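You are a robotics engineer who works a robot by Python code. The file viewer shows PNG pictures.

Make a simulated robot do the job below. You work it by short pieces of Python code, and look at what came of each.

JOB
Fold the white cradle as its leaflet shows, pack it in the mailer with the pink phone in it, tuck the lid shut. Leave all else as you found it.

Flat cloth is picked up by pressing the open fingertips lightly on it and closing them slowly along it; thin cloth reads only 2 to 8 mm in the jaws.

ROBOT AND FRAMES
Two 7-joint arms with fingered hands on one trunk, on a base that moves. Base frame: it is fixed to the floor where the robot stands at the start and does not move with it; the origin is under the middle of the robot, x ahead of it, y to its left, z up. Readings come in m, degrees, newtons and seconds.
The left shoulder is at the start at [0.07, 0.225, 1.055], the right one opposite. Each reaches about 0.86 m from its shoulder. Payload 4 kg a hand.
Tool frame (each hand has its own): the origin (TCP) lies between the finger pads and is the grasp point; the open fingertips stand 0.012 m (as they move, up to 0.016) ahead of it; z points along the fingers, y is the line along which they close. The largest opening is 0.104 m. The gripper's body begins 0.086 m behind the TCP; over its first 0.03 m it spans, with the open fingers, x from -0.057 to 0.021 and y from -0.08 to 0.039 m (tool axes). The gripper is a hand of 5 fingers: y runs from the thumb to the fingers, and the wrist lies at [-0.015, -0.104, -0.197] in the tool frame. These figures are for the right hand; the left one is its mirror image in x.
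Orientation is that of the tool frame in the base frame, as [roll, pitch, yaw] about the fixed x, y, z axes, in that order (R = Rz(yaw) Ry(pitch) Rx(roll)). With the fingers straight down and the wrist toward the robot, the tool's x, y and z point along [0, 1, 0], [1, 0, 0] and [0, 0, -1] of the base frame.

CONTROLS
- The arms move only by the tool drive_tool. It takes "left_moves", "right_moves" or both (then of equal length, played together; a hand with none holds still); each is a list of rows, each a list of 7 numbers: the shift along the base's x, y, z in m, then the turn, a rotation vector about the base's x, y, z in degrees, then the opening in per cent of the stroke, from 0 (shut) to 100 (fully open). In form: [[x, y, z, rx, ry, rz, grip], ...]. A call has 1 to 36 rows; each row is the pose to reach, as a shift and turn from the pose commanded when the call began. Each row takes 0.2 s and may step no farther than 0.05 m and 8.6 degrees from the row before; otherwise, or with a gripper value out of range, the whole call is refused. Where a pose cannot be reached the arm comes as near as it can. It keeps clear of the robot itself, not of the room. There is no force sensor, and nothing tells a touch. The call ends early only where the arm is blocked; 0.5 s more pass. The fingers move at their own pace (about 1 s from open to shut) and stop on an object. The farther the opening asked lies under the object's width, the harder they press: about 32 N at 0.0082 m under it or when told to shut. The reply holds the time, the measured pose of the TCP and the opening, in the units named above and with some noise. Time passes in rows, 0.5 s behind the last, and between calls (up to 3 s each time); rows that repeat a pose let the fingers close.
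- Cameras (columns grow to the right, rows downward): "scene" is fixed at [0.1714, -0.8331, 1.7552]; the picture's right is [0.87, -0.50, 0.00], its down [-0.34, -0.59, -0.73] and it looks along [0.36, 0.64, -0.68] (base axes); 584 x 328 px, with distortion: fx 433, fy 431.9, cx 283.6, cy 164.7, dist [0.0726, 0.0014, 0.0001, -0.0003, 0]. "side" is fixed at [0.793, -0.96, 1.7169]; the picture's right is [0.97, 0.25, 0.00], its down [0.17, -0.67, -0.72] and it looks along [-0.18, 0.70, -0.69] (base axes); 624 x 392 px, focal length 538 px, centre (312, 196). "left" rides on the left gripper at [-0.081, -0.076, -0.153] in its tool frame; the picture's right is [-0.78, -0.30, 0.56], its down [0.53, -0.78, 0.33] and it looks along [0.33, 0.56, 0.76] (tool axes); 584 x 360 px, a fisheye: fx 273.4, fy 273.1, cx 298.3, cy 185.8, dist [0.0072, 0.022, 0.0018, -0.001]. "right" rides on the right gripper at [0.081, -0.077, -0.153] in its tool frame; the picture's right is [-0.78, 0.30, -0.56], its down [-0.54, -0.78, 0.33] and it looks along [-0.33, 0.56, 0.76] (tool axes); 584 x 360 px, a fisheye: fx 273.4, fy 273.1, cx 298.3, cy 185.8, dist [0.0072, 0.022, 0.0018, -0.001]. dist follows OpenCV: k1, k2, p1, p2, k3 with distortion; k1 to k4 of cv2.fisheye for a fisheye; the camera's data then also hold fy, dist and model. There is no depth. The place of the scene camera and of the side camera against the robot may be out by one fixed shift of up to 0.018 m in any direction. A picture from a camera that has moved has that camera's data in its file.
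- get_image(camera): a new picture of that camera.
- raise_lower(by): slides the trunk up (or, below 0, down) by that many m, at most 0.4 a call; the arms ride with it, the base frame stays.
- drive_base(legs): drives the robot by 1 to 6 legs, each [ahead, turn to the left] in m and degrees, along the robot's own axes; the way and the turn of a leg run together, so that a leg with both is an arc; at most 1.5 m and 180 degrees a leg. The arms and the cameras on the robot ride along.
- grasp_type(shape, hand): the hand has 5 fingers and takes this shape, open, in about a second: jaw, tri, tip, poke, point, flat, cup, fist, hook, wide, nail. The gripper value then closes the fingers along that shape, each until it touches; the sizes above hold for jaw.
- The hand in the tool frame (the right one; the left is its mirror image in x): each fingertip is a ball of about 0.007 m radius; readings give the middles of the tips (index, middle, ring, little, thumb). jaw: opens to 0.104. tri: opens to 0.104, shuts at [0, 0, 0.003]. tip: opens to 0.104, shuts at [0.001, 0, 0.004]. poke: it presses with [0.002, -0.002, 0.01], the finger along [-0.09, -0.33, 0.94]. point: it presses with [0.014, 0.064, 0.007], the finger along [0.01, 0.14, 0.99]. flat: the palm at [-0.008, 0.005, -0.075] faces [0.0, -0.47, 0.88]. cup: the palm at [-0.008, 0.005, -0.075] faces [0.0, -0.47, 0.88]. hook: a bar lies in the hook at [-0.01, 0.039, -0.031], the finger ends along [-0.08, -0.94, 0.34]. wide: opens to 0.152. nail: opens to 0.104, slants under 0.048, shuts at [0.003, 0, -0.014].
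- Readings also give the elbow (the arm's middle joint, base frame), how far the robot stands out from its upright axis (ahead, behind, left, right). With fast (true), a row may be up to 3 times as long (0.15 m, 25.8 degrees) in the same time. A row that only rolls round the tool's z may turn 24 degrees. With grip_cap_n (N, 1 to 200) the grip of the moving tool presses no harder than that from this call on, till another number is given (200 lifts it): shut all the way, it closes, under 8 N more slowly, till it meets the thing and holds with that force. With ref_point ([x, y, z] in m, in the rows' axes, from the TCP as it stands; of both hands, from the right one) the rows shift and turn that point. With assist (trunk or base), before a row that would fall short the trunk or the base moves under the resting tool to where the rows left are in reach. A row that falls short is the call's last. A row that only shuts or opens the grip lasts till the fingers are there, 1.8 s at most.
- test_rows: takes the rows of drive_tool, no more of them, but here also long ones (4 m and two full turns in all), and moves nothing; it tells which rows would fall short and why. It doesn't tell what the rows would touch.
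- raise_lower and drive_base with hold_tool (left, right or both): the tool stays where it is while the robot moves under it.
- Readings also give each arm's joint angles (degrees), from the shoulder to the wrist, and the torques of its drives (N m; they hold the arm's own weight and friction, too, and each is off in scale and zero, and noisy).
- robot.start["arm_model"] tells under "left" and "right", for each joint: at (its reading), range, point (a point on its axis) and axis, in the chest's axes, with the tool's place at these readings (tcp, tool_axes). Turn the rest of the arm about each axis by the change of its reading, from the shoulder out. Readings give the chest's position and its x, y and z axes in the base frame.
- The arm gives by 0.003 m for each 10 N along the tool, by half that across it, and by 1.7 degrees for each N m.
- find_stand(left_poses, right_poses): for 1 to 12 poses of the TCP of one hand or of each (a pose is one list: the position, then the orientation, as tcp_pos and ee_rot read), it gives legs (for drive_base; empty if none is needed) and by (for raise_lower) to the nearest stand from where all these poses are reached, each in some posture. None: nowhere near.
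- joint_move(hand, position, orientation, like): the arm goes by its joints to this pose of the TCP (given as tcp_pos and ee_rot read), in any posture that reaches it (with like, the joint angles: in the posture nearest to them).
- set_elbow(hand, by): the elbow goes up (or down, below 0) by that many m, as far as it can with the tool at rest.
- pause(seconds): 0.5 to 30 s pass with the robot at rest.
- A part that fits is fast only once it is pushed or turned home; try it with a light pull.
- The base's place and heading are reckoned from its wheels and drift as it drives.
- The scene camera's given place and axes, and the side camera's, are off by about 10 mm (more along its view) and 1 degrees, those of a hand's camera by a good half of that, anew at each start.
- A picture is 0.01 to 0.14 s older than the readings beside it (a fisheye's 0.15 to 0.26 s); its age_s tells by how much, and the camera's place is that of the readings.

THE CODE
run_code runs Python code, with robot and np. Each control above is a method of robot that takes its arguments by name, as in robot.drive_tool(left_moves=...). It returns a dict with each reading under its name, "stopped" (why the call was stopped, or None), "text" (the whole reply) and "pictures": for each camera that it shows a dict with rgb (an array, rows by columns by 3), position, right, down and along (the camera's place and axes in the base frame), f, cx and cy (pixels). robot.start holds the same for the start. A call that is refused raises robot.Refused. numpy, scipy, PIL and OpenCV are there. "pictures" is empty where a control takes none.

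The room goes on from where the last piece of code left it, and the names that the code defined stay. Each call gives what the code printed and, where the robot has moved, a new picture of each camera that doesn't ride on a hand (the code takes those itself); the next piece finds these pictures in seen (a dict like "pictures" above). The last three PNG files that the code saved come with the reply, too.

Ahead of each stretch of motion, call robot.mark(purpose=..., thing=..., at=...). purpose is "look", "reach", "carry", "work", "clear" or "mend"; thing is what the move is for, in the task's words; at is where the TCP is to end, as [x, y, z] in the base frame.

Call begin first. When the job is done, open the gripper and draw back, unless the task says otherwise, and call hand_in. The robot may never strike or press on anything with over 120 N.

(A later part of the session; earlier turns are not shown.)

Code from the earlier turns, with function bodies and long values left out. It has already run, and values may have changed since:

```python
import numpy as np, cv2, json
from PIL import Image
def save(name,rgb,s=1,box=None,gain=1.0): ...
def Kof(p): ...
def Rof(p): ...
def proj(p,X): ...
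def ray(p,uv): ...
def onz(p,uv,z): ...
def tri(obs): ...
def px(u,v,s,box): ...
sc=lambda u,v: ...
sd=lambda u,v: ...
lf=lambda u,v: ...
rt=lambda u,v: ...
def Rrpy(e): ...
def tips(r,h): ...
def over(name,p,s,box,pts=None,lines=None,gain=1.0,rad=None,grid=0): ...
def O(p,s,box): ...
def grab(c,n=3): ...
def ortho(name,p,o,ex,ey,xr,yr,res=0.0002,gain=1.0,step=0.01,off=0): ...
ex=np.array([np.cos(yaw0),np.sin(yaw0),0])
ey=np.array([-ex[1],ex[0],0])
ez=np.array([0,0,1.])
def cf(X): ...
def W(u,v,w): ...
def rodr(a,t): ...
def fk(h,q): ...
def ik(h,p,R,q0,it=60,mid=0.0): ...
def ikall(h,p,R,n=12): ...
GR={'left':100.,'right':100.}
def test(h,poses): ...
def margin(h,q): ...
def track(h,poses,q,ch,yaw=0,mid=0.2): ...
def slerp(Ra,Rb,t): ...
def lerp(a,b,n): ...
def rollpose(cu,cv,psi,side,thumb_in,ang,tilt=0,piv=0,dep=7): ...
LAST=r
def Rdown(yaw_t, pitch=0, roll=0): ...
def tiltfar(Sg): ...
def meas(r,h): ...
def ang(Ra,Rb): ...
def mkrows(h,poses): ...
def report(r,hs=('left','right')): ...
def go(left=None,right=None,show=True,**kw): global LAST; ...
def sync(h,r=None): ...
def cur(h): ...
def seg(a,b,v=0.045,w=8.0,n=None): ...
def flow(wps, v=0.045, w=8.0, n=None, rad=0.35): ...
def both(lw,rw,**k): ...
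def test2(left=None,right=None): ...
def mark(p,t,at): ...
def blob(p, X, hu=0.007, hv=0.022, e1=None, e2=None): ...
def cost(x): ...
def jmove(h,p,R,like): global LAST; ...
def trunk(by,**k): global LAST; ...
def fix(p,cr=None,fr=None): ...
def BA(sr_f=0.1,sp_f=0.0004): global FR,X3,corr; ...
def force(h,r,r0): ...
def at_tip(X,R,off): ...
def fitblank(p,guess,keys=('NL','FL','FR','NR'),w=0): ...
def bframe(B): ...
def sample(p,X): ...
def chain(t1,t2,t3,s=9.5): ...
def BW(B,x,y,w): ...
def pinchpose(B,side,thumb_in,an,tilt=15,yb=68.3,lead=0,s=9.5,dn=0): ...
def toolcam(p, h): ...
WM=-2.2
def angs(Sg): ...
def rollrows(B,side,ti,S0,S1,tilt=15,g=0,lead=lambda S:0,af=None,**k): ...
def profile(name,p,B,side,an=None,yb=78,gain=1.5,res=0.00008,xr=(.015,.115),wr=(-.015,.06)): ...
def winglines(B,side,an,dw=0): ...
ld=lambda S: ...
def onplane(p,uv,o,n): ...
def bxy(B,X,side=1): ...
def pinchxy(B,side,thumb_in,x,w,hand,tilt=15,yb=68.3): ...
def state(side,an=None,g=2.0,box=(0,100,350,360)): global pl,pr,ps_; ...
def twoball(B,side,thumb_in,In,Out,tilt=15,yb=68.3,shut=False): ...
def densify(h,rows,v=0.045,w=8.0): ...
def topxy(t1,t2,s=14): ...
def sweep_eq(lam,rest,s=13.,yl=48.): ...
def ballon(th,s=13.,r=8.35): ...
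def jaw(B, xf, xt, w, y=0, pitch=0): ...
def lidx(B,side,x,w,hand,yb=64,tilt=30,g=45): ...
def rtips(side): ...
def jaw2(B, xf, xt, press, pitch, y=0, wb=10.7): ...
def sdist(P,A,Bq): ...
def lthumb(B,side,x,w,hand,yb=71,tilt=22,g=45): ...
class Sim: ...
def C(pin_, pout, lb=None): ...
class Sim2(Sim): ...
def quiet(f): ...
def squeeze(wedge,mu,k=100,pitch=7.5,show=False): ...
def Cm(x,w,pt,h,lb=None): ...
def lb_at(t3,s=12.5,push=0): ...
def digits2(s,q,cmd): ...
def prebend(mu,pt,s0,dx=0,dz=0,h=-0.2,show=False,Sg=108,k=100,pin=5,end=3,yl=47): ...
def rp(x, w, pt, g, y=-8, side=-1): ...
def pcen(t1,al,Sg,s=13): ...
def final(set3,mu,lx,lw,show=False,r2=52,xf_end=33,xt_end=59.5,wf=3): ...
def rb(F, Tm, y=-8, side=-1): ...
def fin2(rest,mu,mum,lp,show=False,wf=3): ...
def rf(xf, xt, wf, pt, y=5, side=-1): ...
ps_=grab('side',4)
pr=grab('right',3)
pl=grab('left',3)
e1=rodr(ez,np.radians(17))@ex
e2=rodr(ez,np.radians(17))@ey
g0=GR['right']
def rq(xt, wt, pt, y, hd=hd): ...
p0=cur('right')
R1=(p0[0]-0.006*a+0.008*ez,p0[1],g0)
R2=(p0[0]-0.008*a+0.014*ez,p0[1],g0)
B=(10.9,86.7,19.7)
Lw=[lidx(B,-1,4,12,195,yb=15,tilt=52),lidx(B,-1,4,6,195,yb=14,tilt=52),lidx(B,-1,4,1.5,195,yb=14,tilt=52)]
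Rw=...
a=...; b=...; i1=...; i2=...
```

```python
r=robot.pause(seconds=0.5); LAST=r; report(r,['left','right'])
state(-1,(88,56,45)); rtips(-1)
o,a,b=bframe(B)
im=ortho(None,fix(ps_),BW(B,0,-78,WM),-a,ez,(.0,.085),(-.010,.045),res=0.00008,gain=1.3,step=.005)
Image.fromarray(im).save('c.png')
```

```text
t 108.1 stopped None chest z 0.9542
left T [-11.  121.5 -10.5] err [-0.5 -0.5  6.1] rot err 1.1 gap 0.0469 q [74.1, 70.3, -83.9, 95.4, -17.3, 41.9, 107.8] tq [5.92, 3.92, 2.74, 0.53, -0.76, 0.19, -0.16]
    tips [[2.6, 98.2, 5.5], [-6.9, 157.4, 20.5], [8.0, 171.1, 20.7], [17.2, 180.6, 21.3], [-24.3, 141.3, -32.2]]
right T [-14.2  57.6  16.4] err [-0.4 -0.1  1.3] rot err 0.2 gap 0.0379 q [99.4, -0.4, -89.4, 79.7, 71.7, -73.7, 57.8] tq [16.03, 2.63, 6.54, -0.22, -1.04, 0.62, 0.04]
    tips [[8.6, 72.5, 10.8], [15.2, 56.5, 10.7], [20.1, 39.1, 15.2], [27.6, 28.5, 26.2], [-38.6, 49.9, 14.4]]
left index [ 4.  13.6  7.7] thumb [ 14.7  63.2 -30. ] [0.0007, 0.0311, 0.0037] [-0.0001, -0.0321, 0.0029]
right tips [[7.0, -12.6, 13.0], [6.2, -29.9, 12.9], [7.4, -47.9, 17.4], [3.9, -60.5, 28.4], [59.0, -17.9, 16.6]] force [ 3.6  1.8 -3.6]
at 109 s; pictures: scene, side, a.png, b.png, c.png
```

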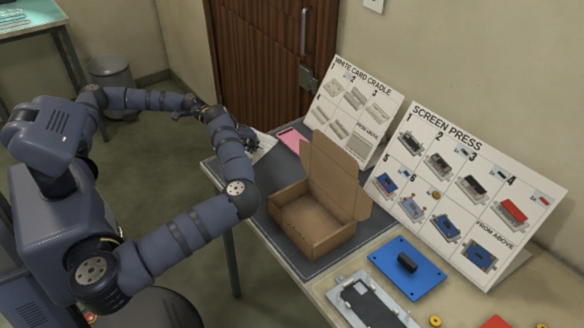

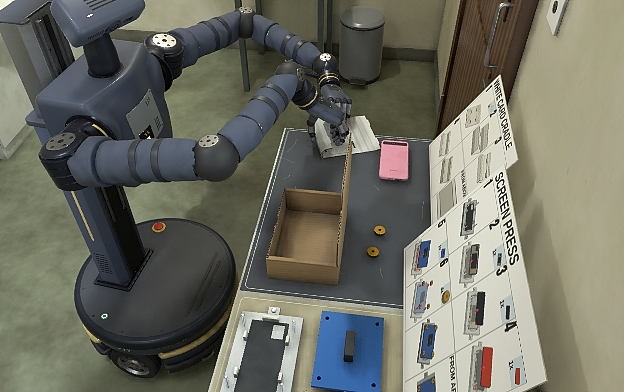

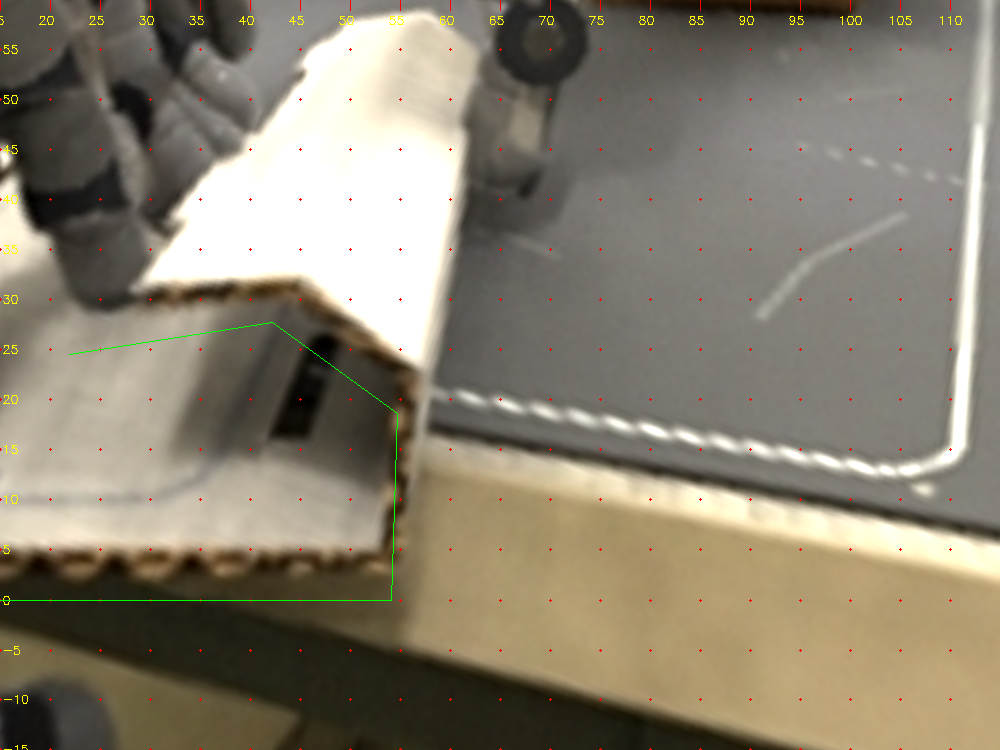

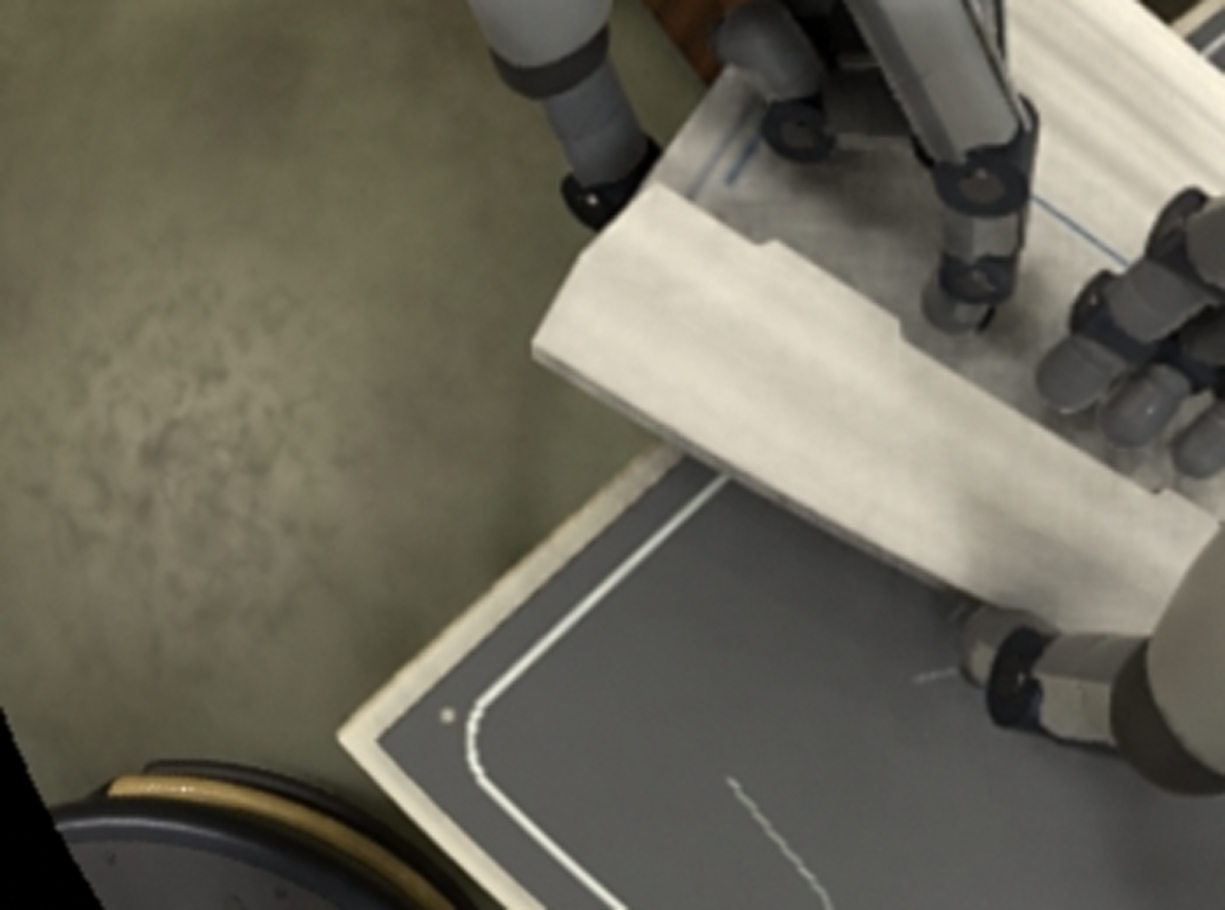

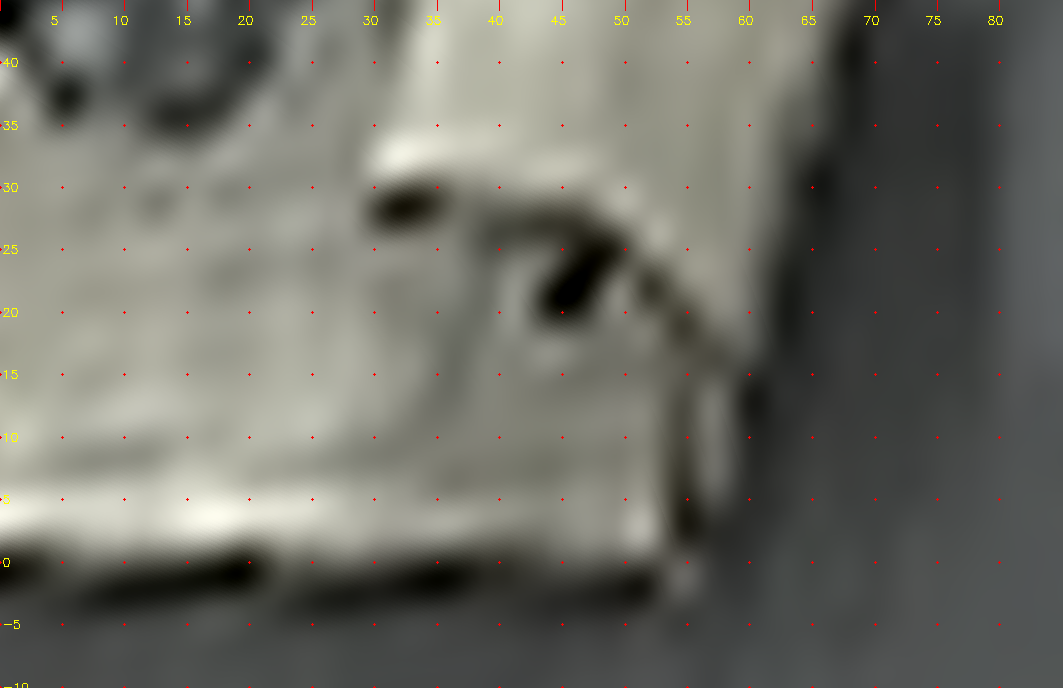

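```python
def fin3(mu,m,wf,show=False,rest=(50,56,40)):
    S=Sim2(rest,pin=0,mu=mu,mum=0.4)
    f=lambda xf,xt,m,wf=wf:C((xf,wf),(xt,wf+(xt-xf)*0.1+(4 if wf>10 else 3)),m)
    out=quiet(lambda:S.run([f(6,76,(66,55),12),f(6,76,(66,55),6),f(6,61,(45,45),6),f(6,61,(m[0]+2,38),6),f(6,61,m,6),f(6,61,m),f(20,62,m),f(27,61,m),f(36,57,m)],ds=1.0))
    if show: print('\n'.join(out)); S.draw('b.png')
    cut=lambda s:s[:s.index('rest')]+s[s.index('sh '):s.index('lift')]+s[s.index('tab'):s.index('F [')]
    return ' | '.join(cut(out[i]) for i in (4,6,7))
for m in ((46,21.5),(46,19),(34,21),(32,17.5)):
    for wf in (7,12):
        for mu in (0.4,0.9): print(m,wf,mu,fin3(mu,m,wf))
```

```text
(46, 21.5) 7 0.4 th [90. 83. 40.] sh -0.9 tab [22.6 10.1]  | th [85. 92. 62.] sh -0.7 tab [30.3  2.4]  | th [86. 92. 90.] sh -0.7 tab [39.4 -0.5] 
(46, 21.5) 7 0.9 th [91. 81. 40.] sh -0.7 tab [22.  10.3]  | th [87. 76. 69.] sh 0.0 tab [28.3  7.5]  | th [ 94.  40. 124.] sh 0.1 tab [38.1 10.2] 
(46, 21.5) 12 0.4 th [88. 85. 40.] sh -1.0 tab [23.2  9.9]  | th [85. 95. 54.] sh -1.2 tab [29.1  2.5]  | th [ 84.  73. 134.] sh -3.7 tab [48.8  6.3] 
(46, 21.5) 12 0.9 th [89. 83. 40.] sh -0.7 tab [22.7 10. ]  | th [85. 94. 57.] sh -1.1 tab [29.6  2.5]  | th [ 73.  78. 140.] sh -8.5 tab [53.   7.1] 
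(46, 19) 7 0.4 th [90. 91. 40.] sh -1.0 tab [24.   5.9]  | th [85. 94. 57.] sh -0.7 tab [29.7  2.3]  | th [ 85. 104.  76.] sh -0.7 tab [38.8 -3.4] 
(46, 19) 7 0.9 th [90. 90. 40.] sh -1.0 tab [23.8  6.1]  | th [87. 94. 52.] sh -0.1 tab [28.   2.4]  | th [ 93.  63. 115.] sh 0.1 tab [39.6  5. ] 
(46, 19) 12 0.4 th [88. 93. 40.] sh -1.0 tab [24.6  5.8]  | th [85. 98. 47.] sh -1.0 tab [27.9  2.4]  | th [ 55. 129.  32.] sh -1.0 tab [33.8  2.3] 
(46, 19) 12 0.9 th [88. 92. 40.] sh -0.9 tab [24.5  5.8]  | th [85. 98. 47.] sh -1.0 tab [28.   2.5]  | th [ 74.  79. 136.] sh -7.6 tab [52.1  6.4] 
(34, 21) 7 0.4 th [88. 87. 48.] sh -1.0 tab [25.3  6.6]  | th [84. 91. 68.] sh -0.6 tab [31.7  2.6]  | th [ 84.  70. 128.] sh -2.3 tab [46.2  6.2] 
(34, 21) 7 0.9 th [89. 87. 48.] sh -0.7 tab [24.9  6.4]  | th [89. 87. 65.] sh 1.0 tab [29.6  2.8]  | th [ 92.  59. 123.] sh 0.9 tab [41.3  6.5] 
(34, 21) 12 0.4 th [86. 89. 49.] sh -1.0 tab [25.9  6.5]  | th [82. 91. 67.] sh -1.5 tab [31.9  3.5]  | th [ 69.  76. 145.] sh -9.8 tab [54.8  8.7] 
(34, 21) 12 0.9 th [88. 88. 48.] sh -0.7 tab [25.5  6.3]  | th [82. 88. 70.] sh -1.1 tab [32.   4.3]  | th [ 66.  75. 145.] sh -10.7 tab [55.   9.5] 
(32, 17.5) 7 0.4 th [88. 90. 53.] sh -1.1 tab [27.2  4.1]  | th [85. 90. 69.] sh -0.7 tab [31.8  2.6]  | th [ 85.  69. 129.] sh -2.6 tab [46.3  6.3] 
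(32, 17.5) 7 0.9 th [90. 90. 52.] sh -0.6 tab [26.8  3.4]  | th [90. 87. 63.] sh 1.1 tab [29.   2.5]  | th [ 93.  60. 123.] sh 1.0 tab [41.3  6.1] 
(32, 17.5) 12 0.4 th [86. 91. 53.] sh -1.1 tab [27.7  4.2]  | th [83. 91. 67.] sh -1.3 tab [31.7  2.9]  | th [ 70.  78. 144.] sh -10.0 tab [54.8  8.6] 
(32, 17.5) 12 0.9 th [89. 91. 52.] sh -0.5 tab [27.2  3.4]  | th [85. 91. 65.] sh -0.8 tab [31.1  2.7]  | th [ 69.  80. 144.] sh -10.2 tab [55.   8.8]
at 109 s; pictures: none, as the robot has not moved
```

```python
Rw=[rq(62,14,5,-19),rq(63.5,10.5,5.5,-19),rq(64,8.5,6,-19)]
Lp=flow([cur('left'),lidx(B,-1,4,14,195,yb=20,tilt=52),lidx(B,-1,6,30,195,yb=42,tilt=50),lidx(B,-1,16,44,195,yb=48,tilt=47),lidx(B,-1,37,43,192,yb=48,tilt=45),lidx(B,-1,37,33,196,yb=44,tilt=45),lidx(B,-1,35,24,202,yb=37,tilt=45),lidx(B,-1,33.5,19,205,yb=35,tilt=45)],v=0.016)
Lw=[cur('left')]*2+Lp; print(len(Lw))
if test2(Lw,Rw):
    mark('work','white cradle',Lw[-1][0])
    r=go(left=Lw,right=Rw)
    state(-1,(82,92,52)); rtips(-1)
    im=ortho(None,fix(ps_),BW(B,0,-78,WM),-a,ez,(.0,.085),(-.010,.045),res=0.00008,gain=1.3,step=.005)
    Image.fromarray(im).save('c.png')
```

```text
10
10 rows: every row is in reach
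NOTE ["left joints allow a turn about the tool's z of: [310.0, -30.0]", "right joints allow a turn about the tool's z of: [60.0, -90.0]"]
t 111.1 stopped None chest z 0.9543
left T [-49.1 129.4   0.9] err [-0.7  1.   1.8] rot err 0.6 gap 0.0475 q [68.3, 76.4, -81.8, 101.6, -4.8, 41.2, 105.3] tq [7.96, 4.85, 6.15, 2.07, 0.47, 0.41, -0.03]
    tips [[-32.5, 109.4, 18.4], [-42.7, 170.0, 24.9], [-28.4, 183.9, 20.9], [-19.7, 193.6, 18.7], [-65.8, 144.8, -21.1]]
right T [-15.5  57.6  14.6] err [2.  1.2 7.9] rot err 1.4 gap 0.0399 q [99.0, -0.1, -89.2, 79.9, 71.8, -73.9, 57.9] tq [11.27, -0.01, 2.46, 1.17, 0.81, -0.75, -0.35]
    tips [[6.8, 71.4, 8.3], [13.8, 56.3, 8.5], [18.7, 38.9, 13.0], [26.3, 28.3, 23.9], [-41.2, 48.1, 14.0]]
left index [33.2 36.  20.6] thumb [ 52.6  80.5 -18.9] [0.0007, 0.0311, 0.0037] [-0.0003, -0.0315, 0.0027]
right tips [[9.0, -13.0, 10.5], [7.5, -29.6, 10.7], [8.7, -47.6, 15.2], [5.2, -60.2, 26.1], [62.0, -18.7, 16.2]] force [ -3.3  -1.3 -13.1]
at 111 s; pictures: scene, side, a.png, b.png, c.png
```

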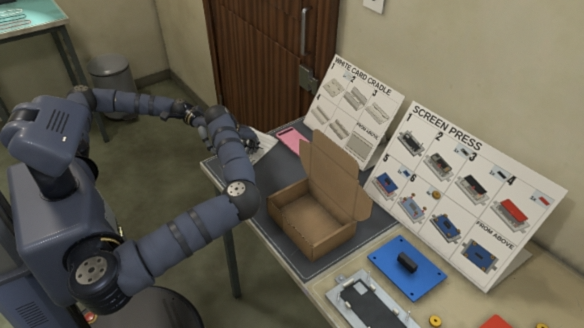

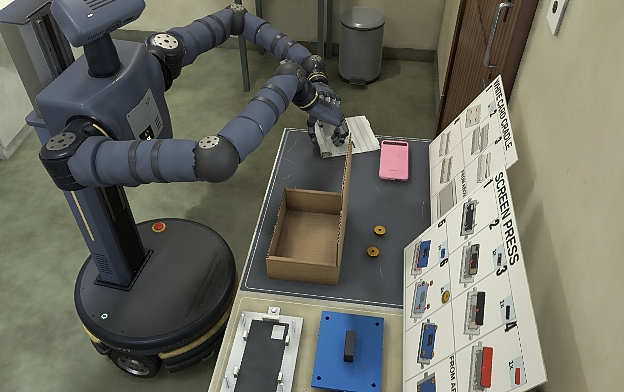

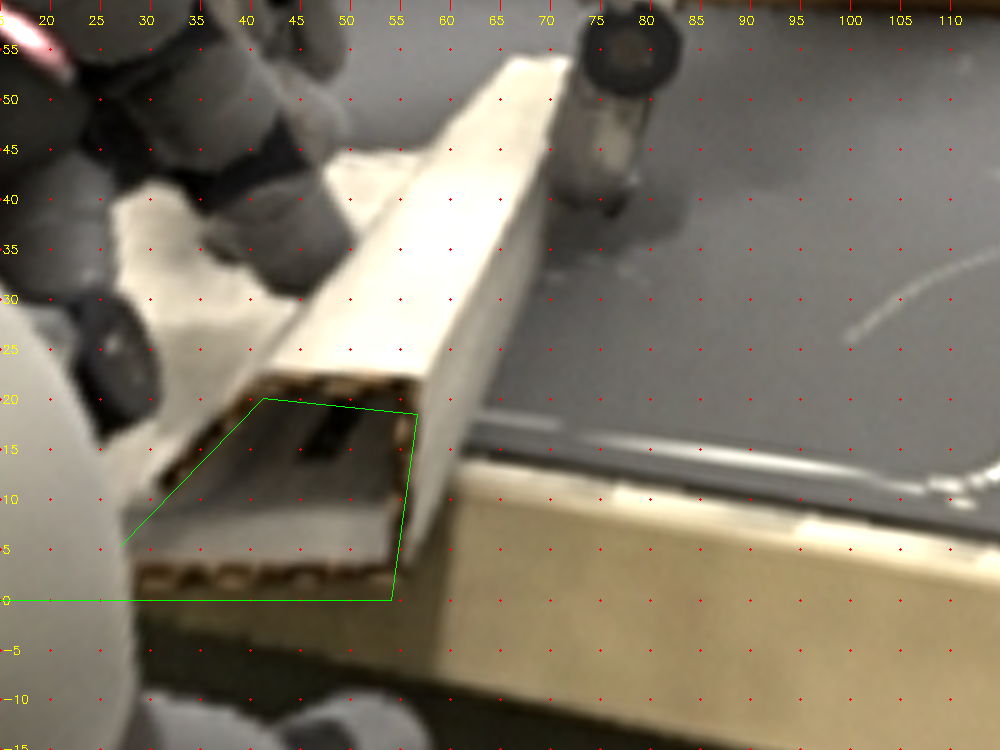

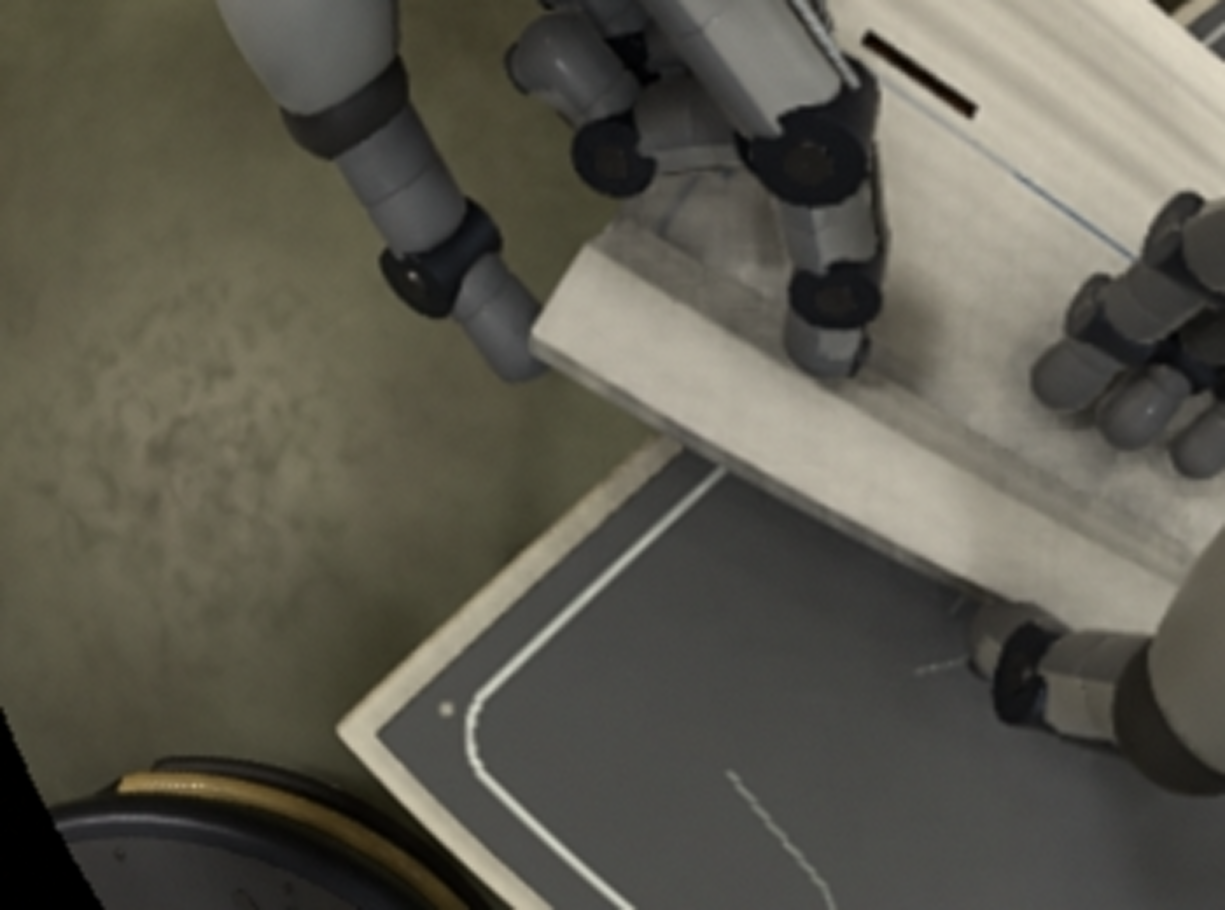

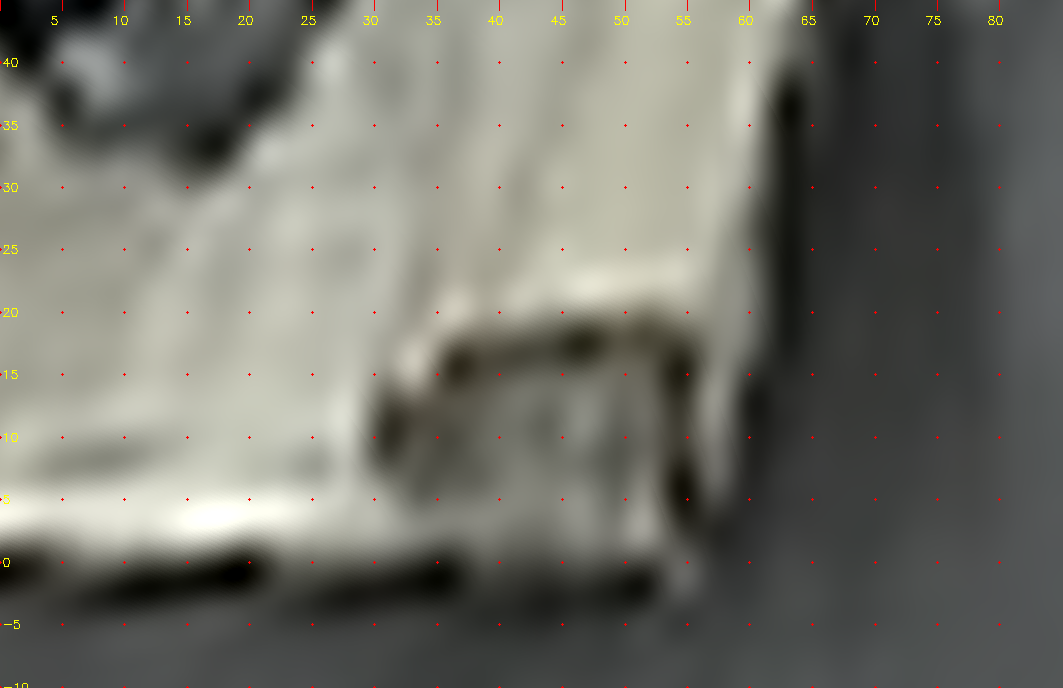

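```python
Rw=[rf(xf,xt,3.5,pt,-19) for xf,xt,pt in ((15,64,6),(20,63.5,6.5),(25,62.5,7),(29,61.5,7.5),(32,60.5,8),(34,60,8))]
Rw+=[Rw[-1]]*2
print([round(x[2]) for x in Rw])
mark('work','white cradle',Rw[-1][0])
r=go(right=Rw,grip_cap_n=28)
print(r['text'][-300:])
state(-1,(90,90,90)); rtips(-1)
im=ortho(None,fix(ps_),BW(B,0,-78,WM),-a,ez,(.0,.085),(-.010,.045),res=0.00008,gain=1.3,step=.005)
Image.fromarray(im).save('c.png')
```

```text
[33, 28, 22, 17, 13, 11, 11, 11]
NOTE ["right joints allow a turn about the tool's z of: [60.0, -100.0]"]
t 113.2 stopped None chest z 0.9537
right T [-26.1  53.6  11.7] err [0.4 0.5 5.4] rot err 0.8 gap 0.0156 q [100.0, 0.1, -89.7, 80.2, 75.5, -74.8, 57.0] tq [12.72, 0.97, 3.79, 0.27, 0.12, -0.48, -0.18]
    tips [[-16.7, 62.5, 8.3], [-10.6, 47.7, 8.3], [-4.1, 32.9, 9.7], [3.6, 20.0, 22.0], [-35.2, 49.7, 11.6]]
ow a turn about the tool's z of: [60.0, -100.0]
trunk travel left (down, up): [-0.45, 0.49]
robot x, y, heading: [-0.0, 0.0012, -0.1]
stands out: [0.594, 0.27, 0.607, 0.308]
chest position: [-0.0009, 0.0007, 0.9537]
chest axes: [[1.0, 0.0001, 0.0005], [-0.0001, 1.0, -0.0001], [-0.0005, 0.0001, 1.0]]
left index [35.2 35.3 18.8] thumb [ 52.9  81.1 -21.2] [-0.001, 0.0308, 0.0042] [0.0, -0.0325, 0.0024]
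right tips [[34.2, -13.4, 10.5], [33.4, -29.5, 10.5], [32.2, -45.6, 11.9], [29.4, -60.4, 24.2], [55.9, -19.3, 13.8]] force [ -1.1  -1.  -10.1]
at 114 s; pictures: scene, side, a.png, b.png, c.png
```

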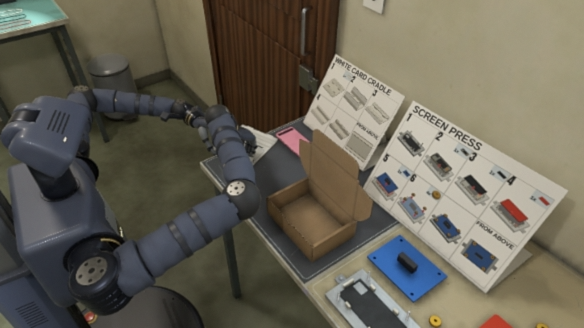

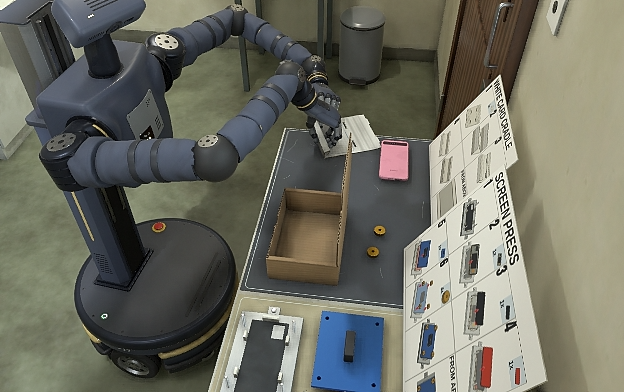

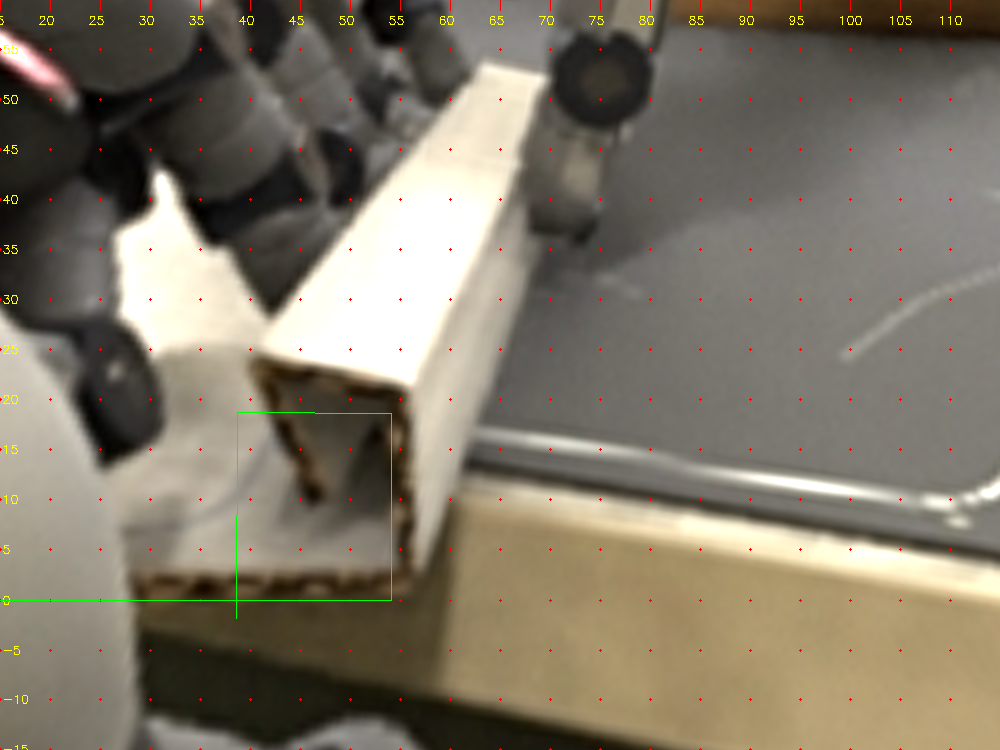

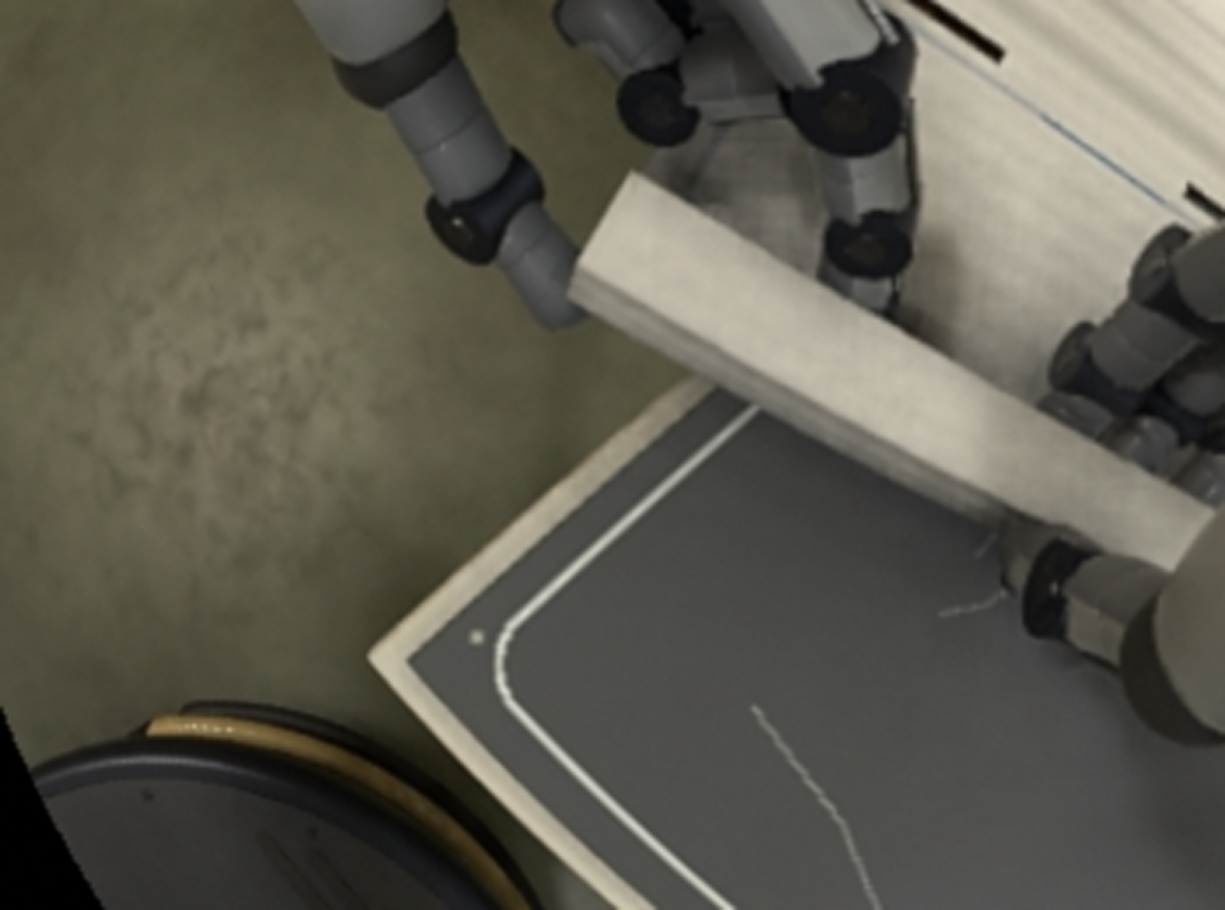

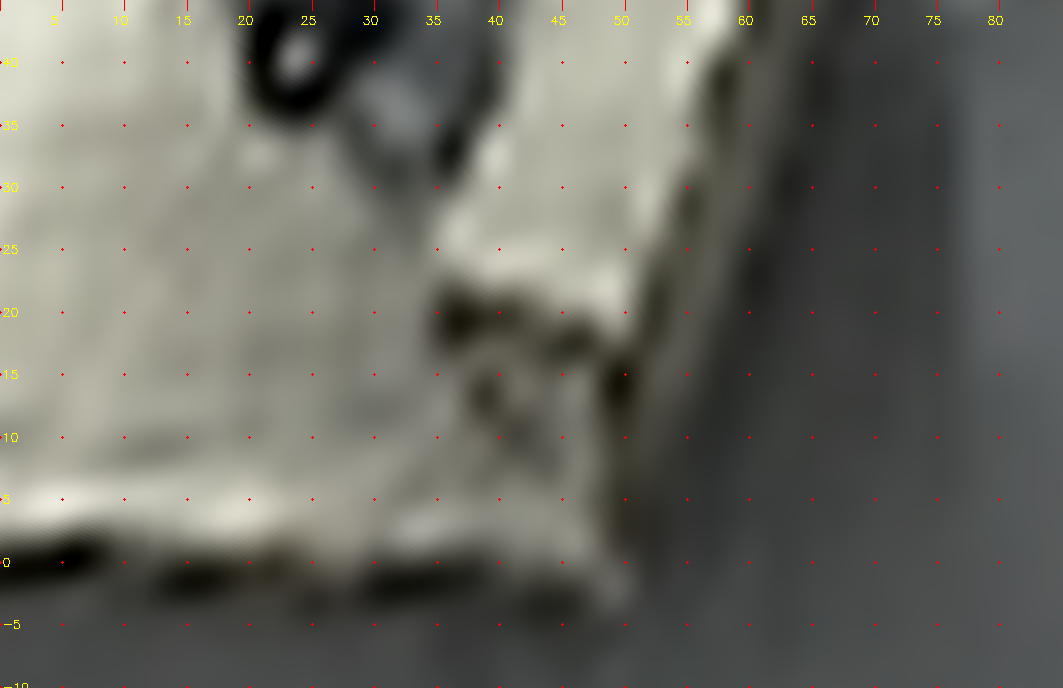

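```python
B=(12.9,87.4,21.9)
Lp=flow([cur('left'),lidx(B,-1,30,24,200,yb=38,tilt=46),lidx(B,-1,33,35,192,yb=44,tilt=48),lidx(B,-1,45.5,35,186,yb=44,tilt=48),lidx(B,-1,45.5,27.5,185,yb=41,tilt=48)],v=0.012)
mark('work','white cradle',Lp[-1][0])
test2(Lp)
r=go(left=Lp)
R1=rf(30.5,62,4.5,7.5,-19)
Lw=[Lp[-1]]*3+[lidx(B,-1,45.5,w_,185,yb=41,tilt=48) for w_ in (24.5,22,20,20)]
r=go(left=Lw,right=[R1])
print(r['text'])
state(-1,(90,90,90)); rtips(-1)
o,a,b=bframe(B)
im=ortho(None,fix(ps_),BW(B,0,-78,WM),-a,ez,(.0,.085),(-.010,.045),res=0.00008,gain=1.3,step=.005)
Image.fromarray(im).save('c.png')
```

```text
5 rows: every row is in reach
NOTE ["left joints allow a turn about the tool's z of: [310.0, -20.0]"]
t 115.0 stopped None chest z 0.9537
left T [-57.7 131.6   9.2] err [-2.2  0.4  2.1] rot err 0.4 gap 0.0474 q [69.9, 81.7, -80.0, 111.1, -13.5, 32.7, 96.7] tq [6.88, 5.09, 6.54, 0.9, 0.6, -0.11, -0.08]
    tips [[-46.8, 108.3, 27.3], [-61.0, 167.4, 40.6], [-47.0, 181.8, 43.4], [-38.5, 191.6, 45.7], [-68.1, 151.6, -14.3]]
NOTE ["left joints allow a turn about the tool's z of: [310.0, -20.0]", "right joints allow a turn about the tool's z of: [60.0, -90.0]"]
t 116.8 stopped None chest z 0.9546
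left T [-58.3 132.7   8. ] err [-2.8  1.5  8.4] rot err 0.8 gap 0.0499 q [68.5, 81.6, -79.6, 110.8, -11.4, 33.0, 93.9] tq [3.96, 4.83, 3.56, 0.03, -0.44, -0.63, -0.17]
    tips [[-46.7, 108.6, 26.6], [-61.5, 168.7, 39.1], [-47.4, 183.1, 41.9], [-38.9, 192.9, 44.1], [-68.3, 152.6, -15.8]]
right T [-23.8  51.8  13. ] err [-1.3 -0.8  5.5] rot err 0.4 gap 0.0181 q [99.6, 0.3, -89.6, 79.7, 75.5, -73.9, 54.4] tq [14.51, 2.2, 5.17, 0.47, -0.33, -0.19, -0.13]
    tips [[-14.6, 61.5, 8.6], [-7.1, 46.8, 8.6], [-1.5, 30.4, 10.7], [6.4, 18.4, 23.3], [-39.1, 46.0, 12.6]]
clock: 116.8
left_tcp_pos: [0.4891, 0.2209, 0.8124]
left_ee_rot: [137.2, 4.8, 28.0]
left_finger_gap: 0.0499
left_shape: tip
left_fingertips: [[0.0002, 0.0323, 0.0044], [0.0077, -0.0038, -0.0469], [0.0258, -0.0068, -0.0556], [0.0371, -0.009, -0.062], [0.0, -0.0325, 0.0024]]
left_joint angles: [68.5, 81.6, -79.6, 110.8, -11.4, 33.0, 93.9]
left_joint torques: [3.96, 4.83, 3.56, 0.03, -0.44, -0.63, -0.17]
left_elbow: [0.1341, 0.547, 0.9342]
right_tcp_pos: [0.5322, 0.1443, 0.8174]
right_ee_rot: [-172.9, 0.1, 118.2]
right_finger_gap: 0.0181
right_shape: jaw
right_fingertips: [[0.0055, 0.0126, 0.0029], [-0.0109, 0.0141, 0.0027], [-0.0282, 0.0129, 0.0008], [-0.0423, 0.0141, -0.0121], [0.0003, -0.0162, 0.0024]]
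right_joint angles: [99.6, 0.3, -89.6, 79.7, 75.5, -73.9, 54.4]
right_joint torques: [14.51, 2.2, 5.17, 0.47, -0.33, -0.19, -0.13]
right_elbow: [0.3963, -0.2053, 1.0077]
left joints allow a turn about the tool's z of: [310.0, -20.0]
right joints allow a turn about the tool's z of: [60.0, -90.0]
trunk travel left (down, up): [-0.45, 0.49]
robot x, y, heading: [-0.0001, 0.0012, -0.1]
stands out: [0.595, 0.27, 0.615, 0.308]
chest position: [-0.002, -0.0001, 0.9546]
chest axes: [[1.0, 0.0002, 0.0023], [-0.0002, 1.0, -0.0001], [-0.0023, 0.0001, 1.0]]
left index [47.5 41.9 28.8] thumb [ 51.1  90.8 -13.6] [0.0002, 0.0323, 0.0044] [0.0, -0.0325, 0.0024]
right tips [[35.2, -13.8, 10.8], [33.7, -30.2, 10.8], [34.6, -47.5, 12.9], [31.8, -61.6, 25.5], [63.7, -19.0, 14.8]] force [-0.2 -0.9 -6.1]
at 117 s; pictures: scene, side, a.png, b.png, c.png
```

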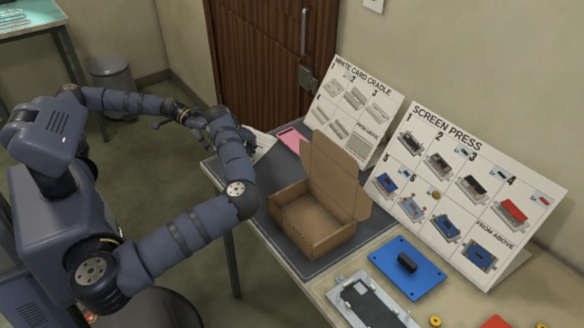

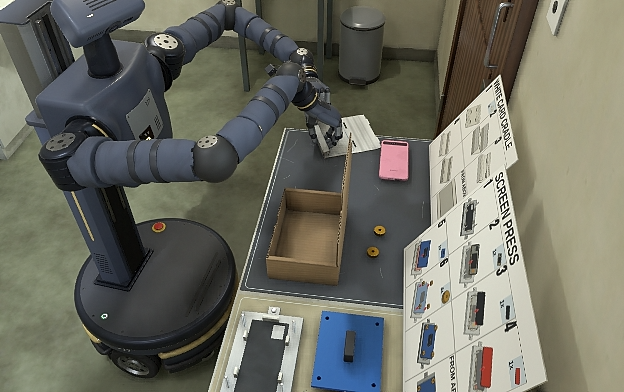

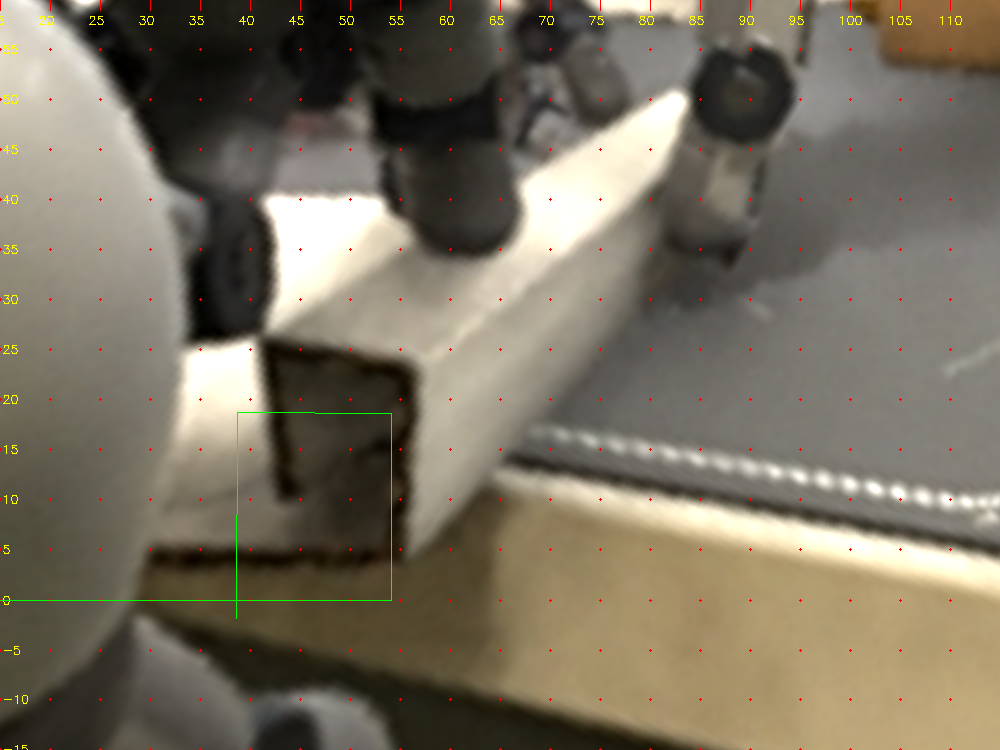

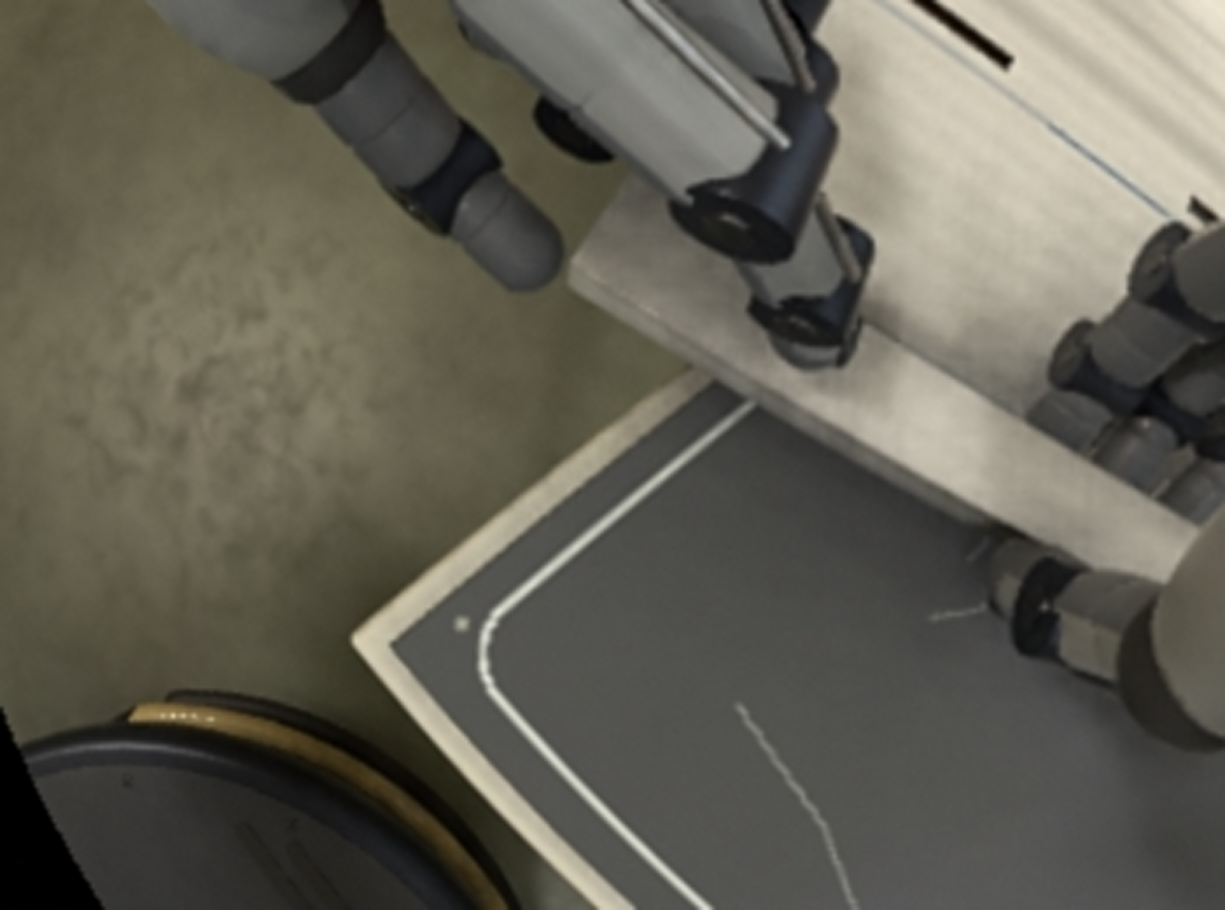

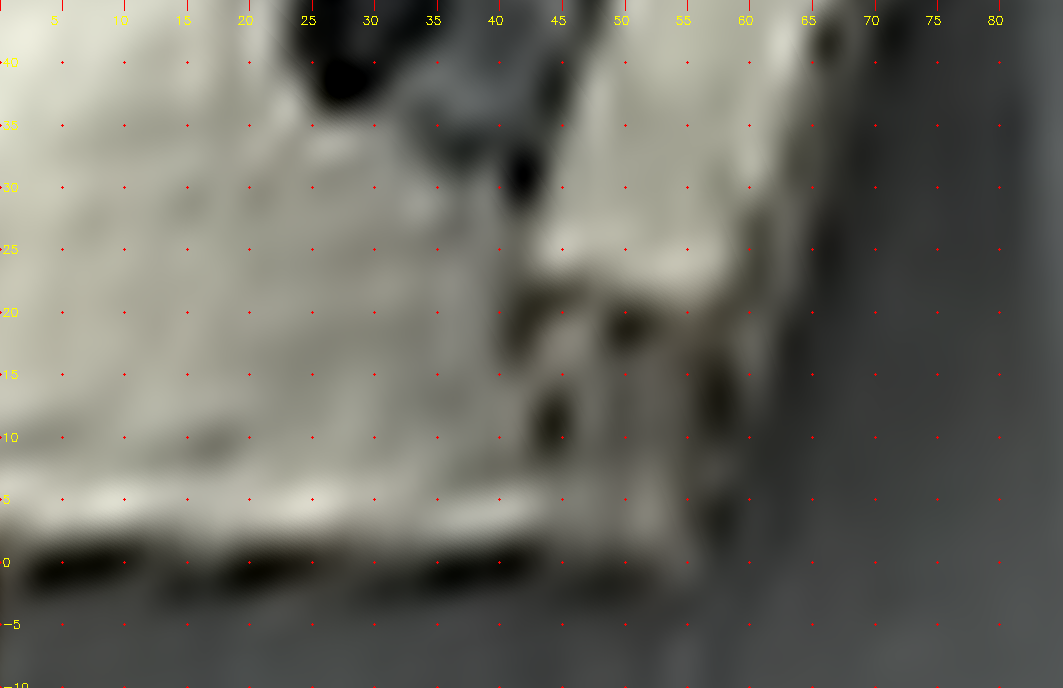

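```python
R1=rf(24,61,5,6.5,-19)
Lw=[lidx(B,-1,44.5,w_,185,yb=41,tilt=48) for w_ in (24,24,24,22,20,20)]
mark('work','white cradle',Lw[-1][0])
r=go(left=Lw,right=[R1])
state(-1,(90,90,90)); rtips(-1)
im=ortho(None,fix(ps_),BW(B,0,-78,WM),-a,ez,(.0,.085),(-.010,.045),res=0.00008,gain=1.3,step=.005)
Image.fromarray(im).save('c.png')
```

```text
NOTE ["left joints allow a turn about the tool's z of: [310.0, -20.0]", "right joints allow a turn about the tool's z of: [60.0, -90.0]"]
t 118.5 stopped None chest z 0.9541
left T [-57.5 131.    7.1] err [-3.  -0.6  7.5] rot err 1.0 gap 0.0483 q [68.5, 81.5, -79.4, 110.5, -11.4, 33.1, 93.9] tq [3.34, 5.78, 2.6, -0.84, -0.83, -0.6, -0.18]
    tips [[-46.6, 107.7, 25.7], [-60.8, 167.1, 38.1], [-46.7, 181.5, 40.8], [-38.1, 191.3, 43.1], [-67.6, 150.8, -16.7]]
right T [-21.5  55.5  12.8] err [-2.4  1.5  4.7] rot err 0.4 gap 0.0206 q [99.5, 0.3, -89.7, 79.9, 74.6, -73.2, 54.8] tq [15.32, 2.14, 5.66, -0.11, -0.69, 0.4, -0.03]
    tips [[-12.5, 66.1, 8.1], [-2.3, 51.4, 8.4], [2.6, 34.7, 10.3], [9.2, 22.5, 23.6], [-38.1, 49.0, 11.8]]
left index [47.7 41.  27.9] thumb [ 51.   88.9 -14.5] [0.0, 0.0315, 0.0039] [0.0, -0.0325, 0.0024]
right tips [[31.5, -10.3, 10.3], [27.6, -27.8, 10.6], [29.2, -45.1, 12.5], [27.6, -58.8, 25.8], [61.6, -16.6, 14.0]] force [ 2.3  1.3 -5.5]
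at 118 s; pictures: scene, side, a.png, b.png, c.png
```

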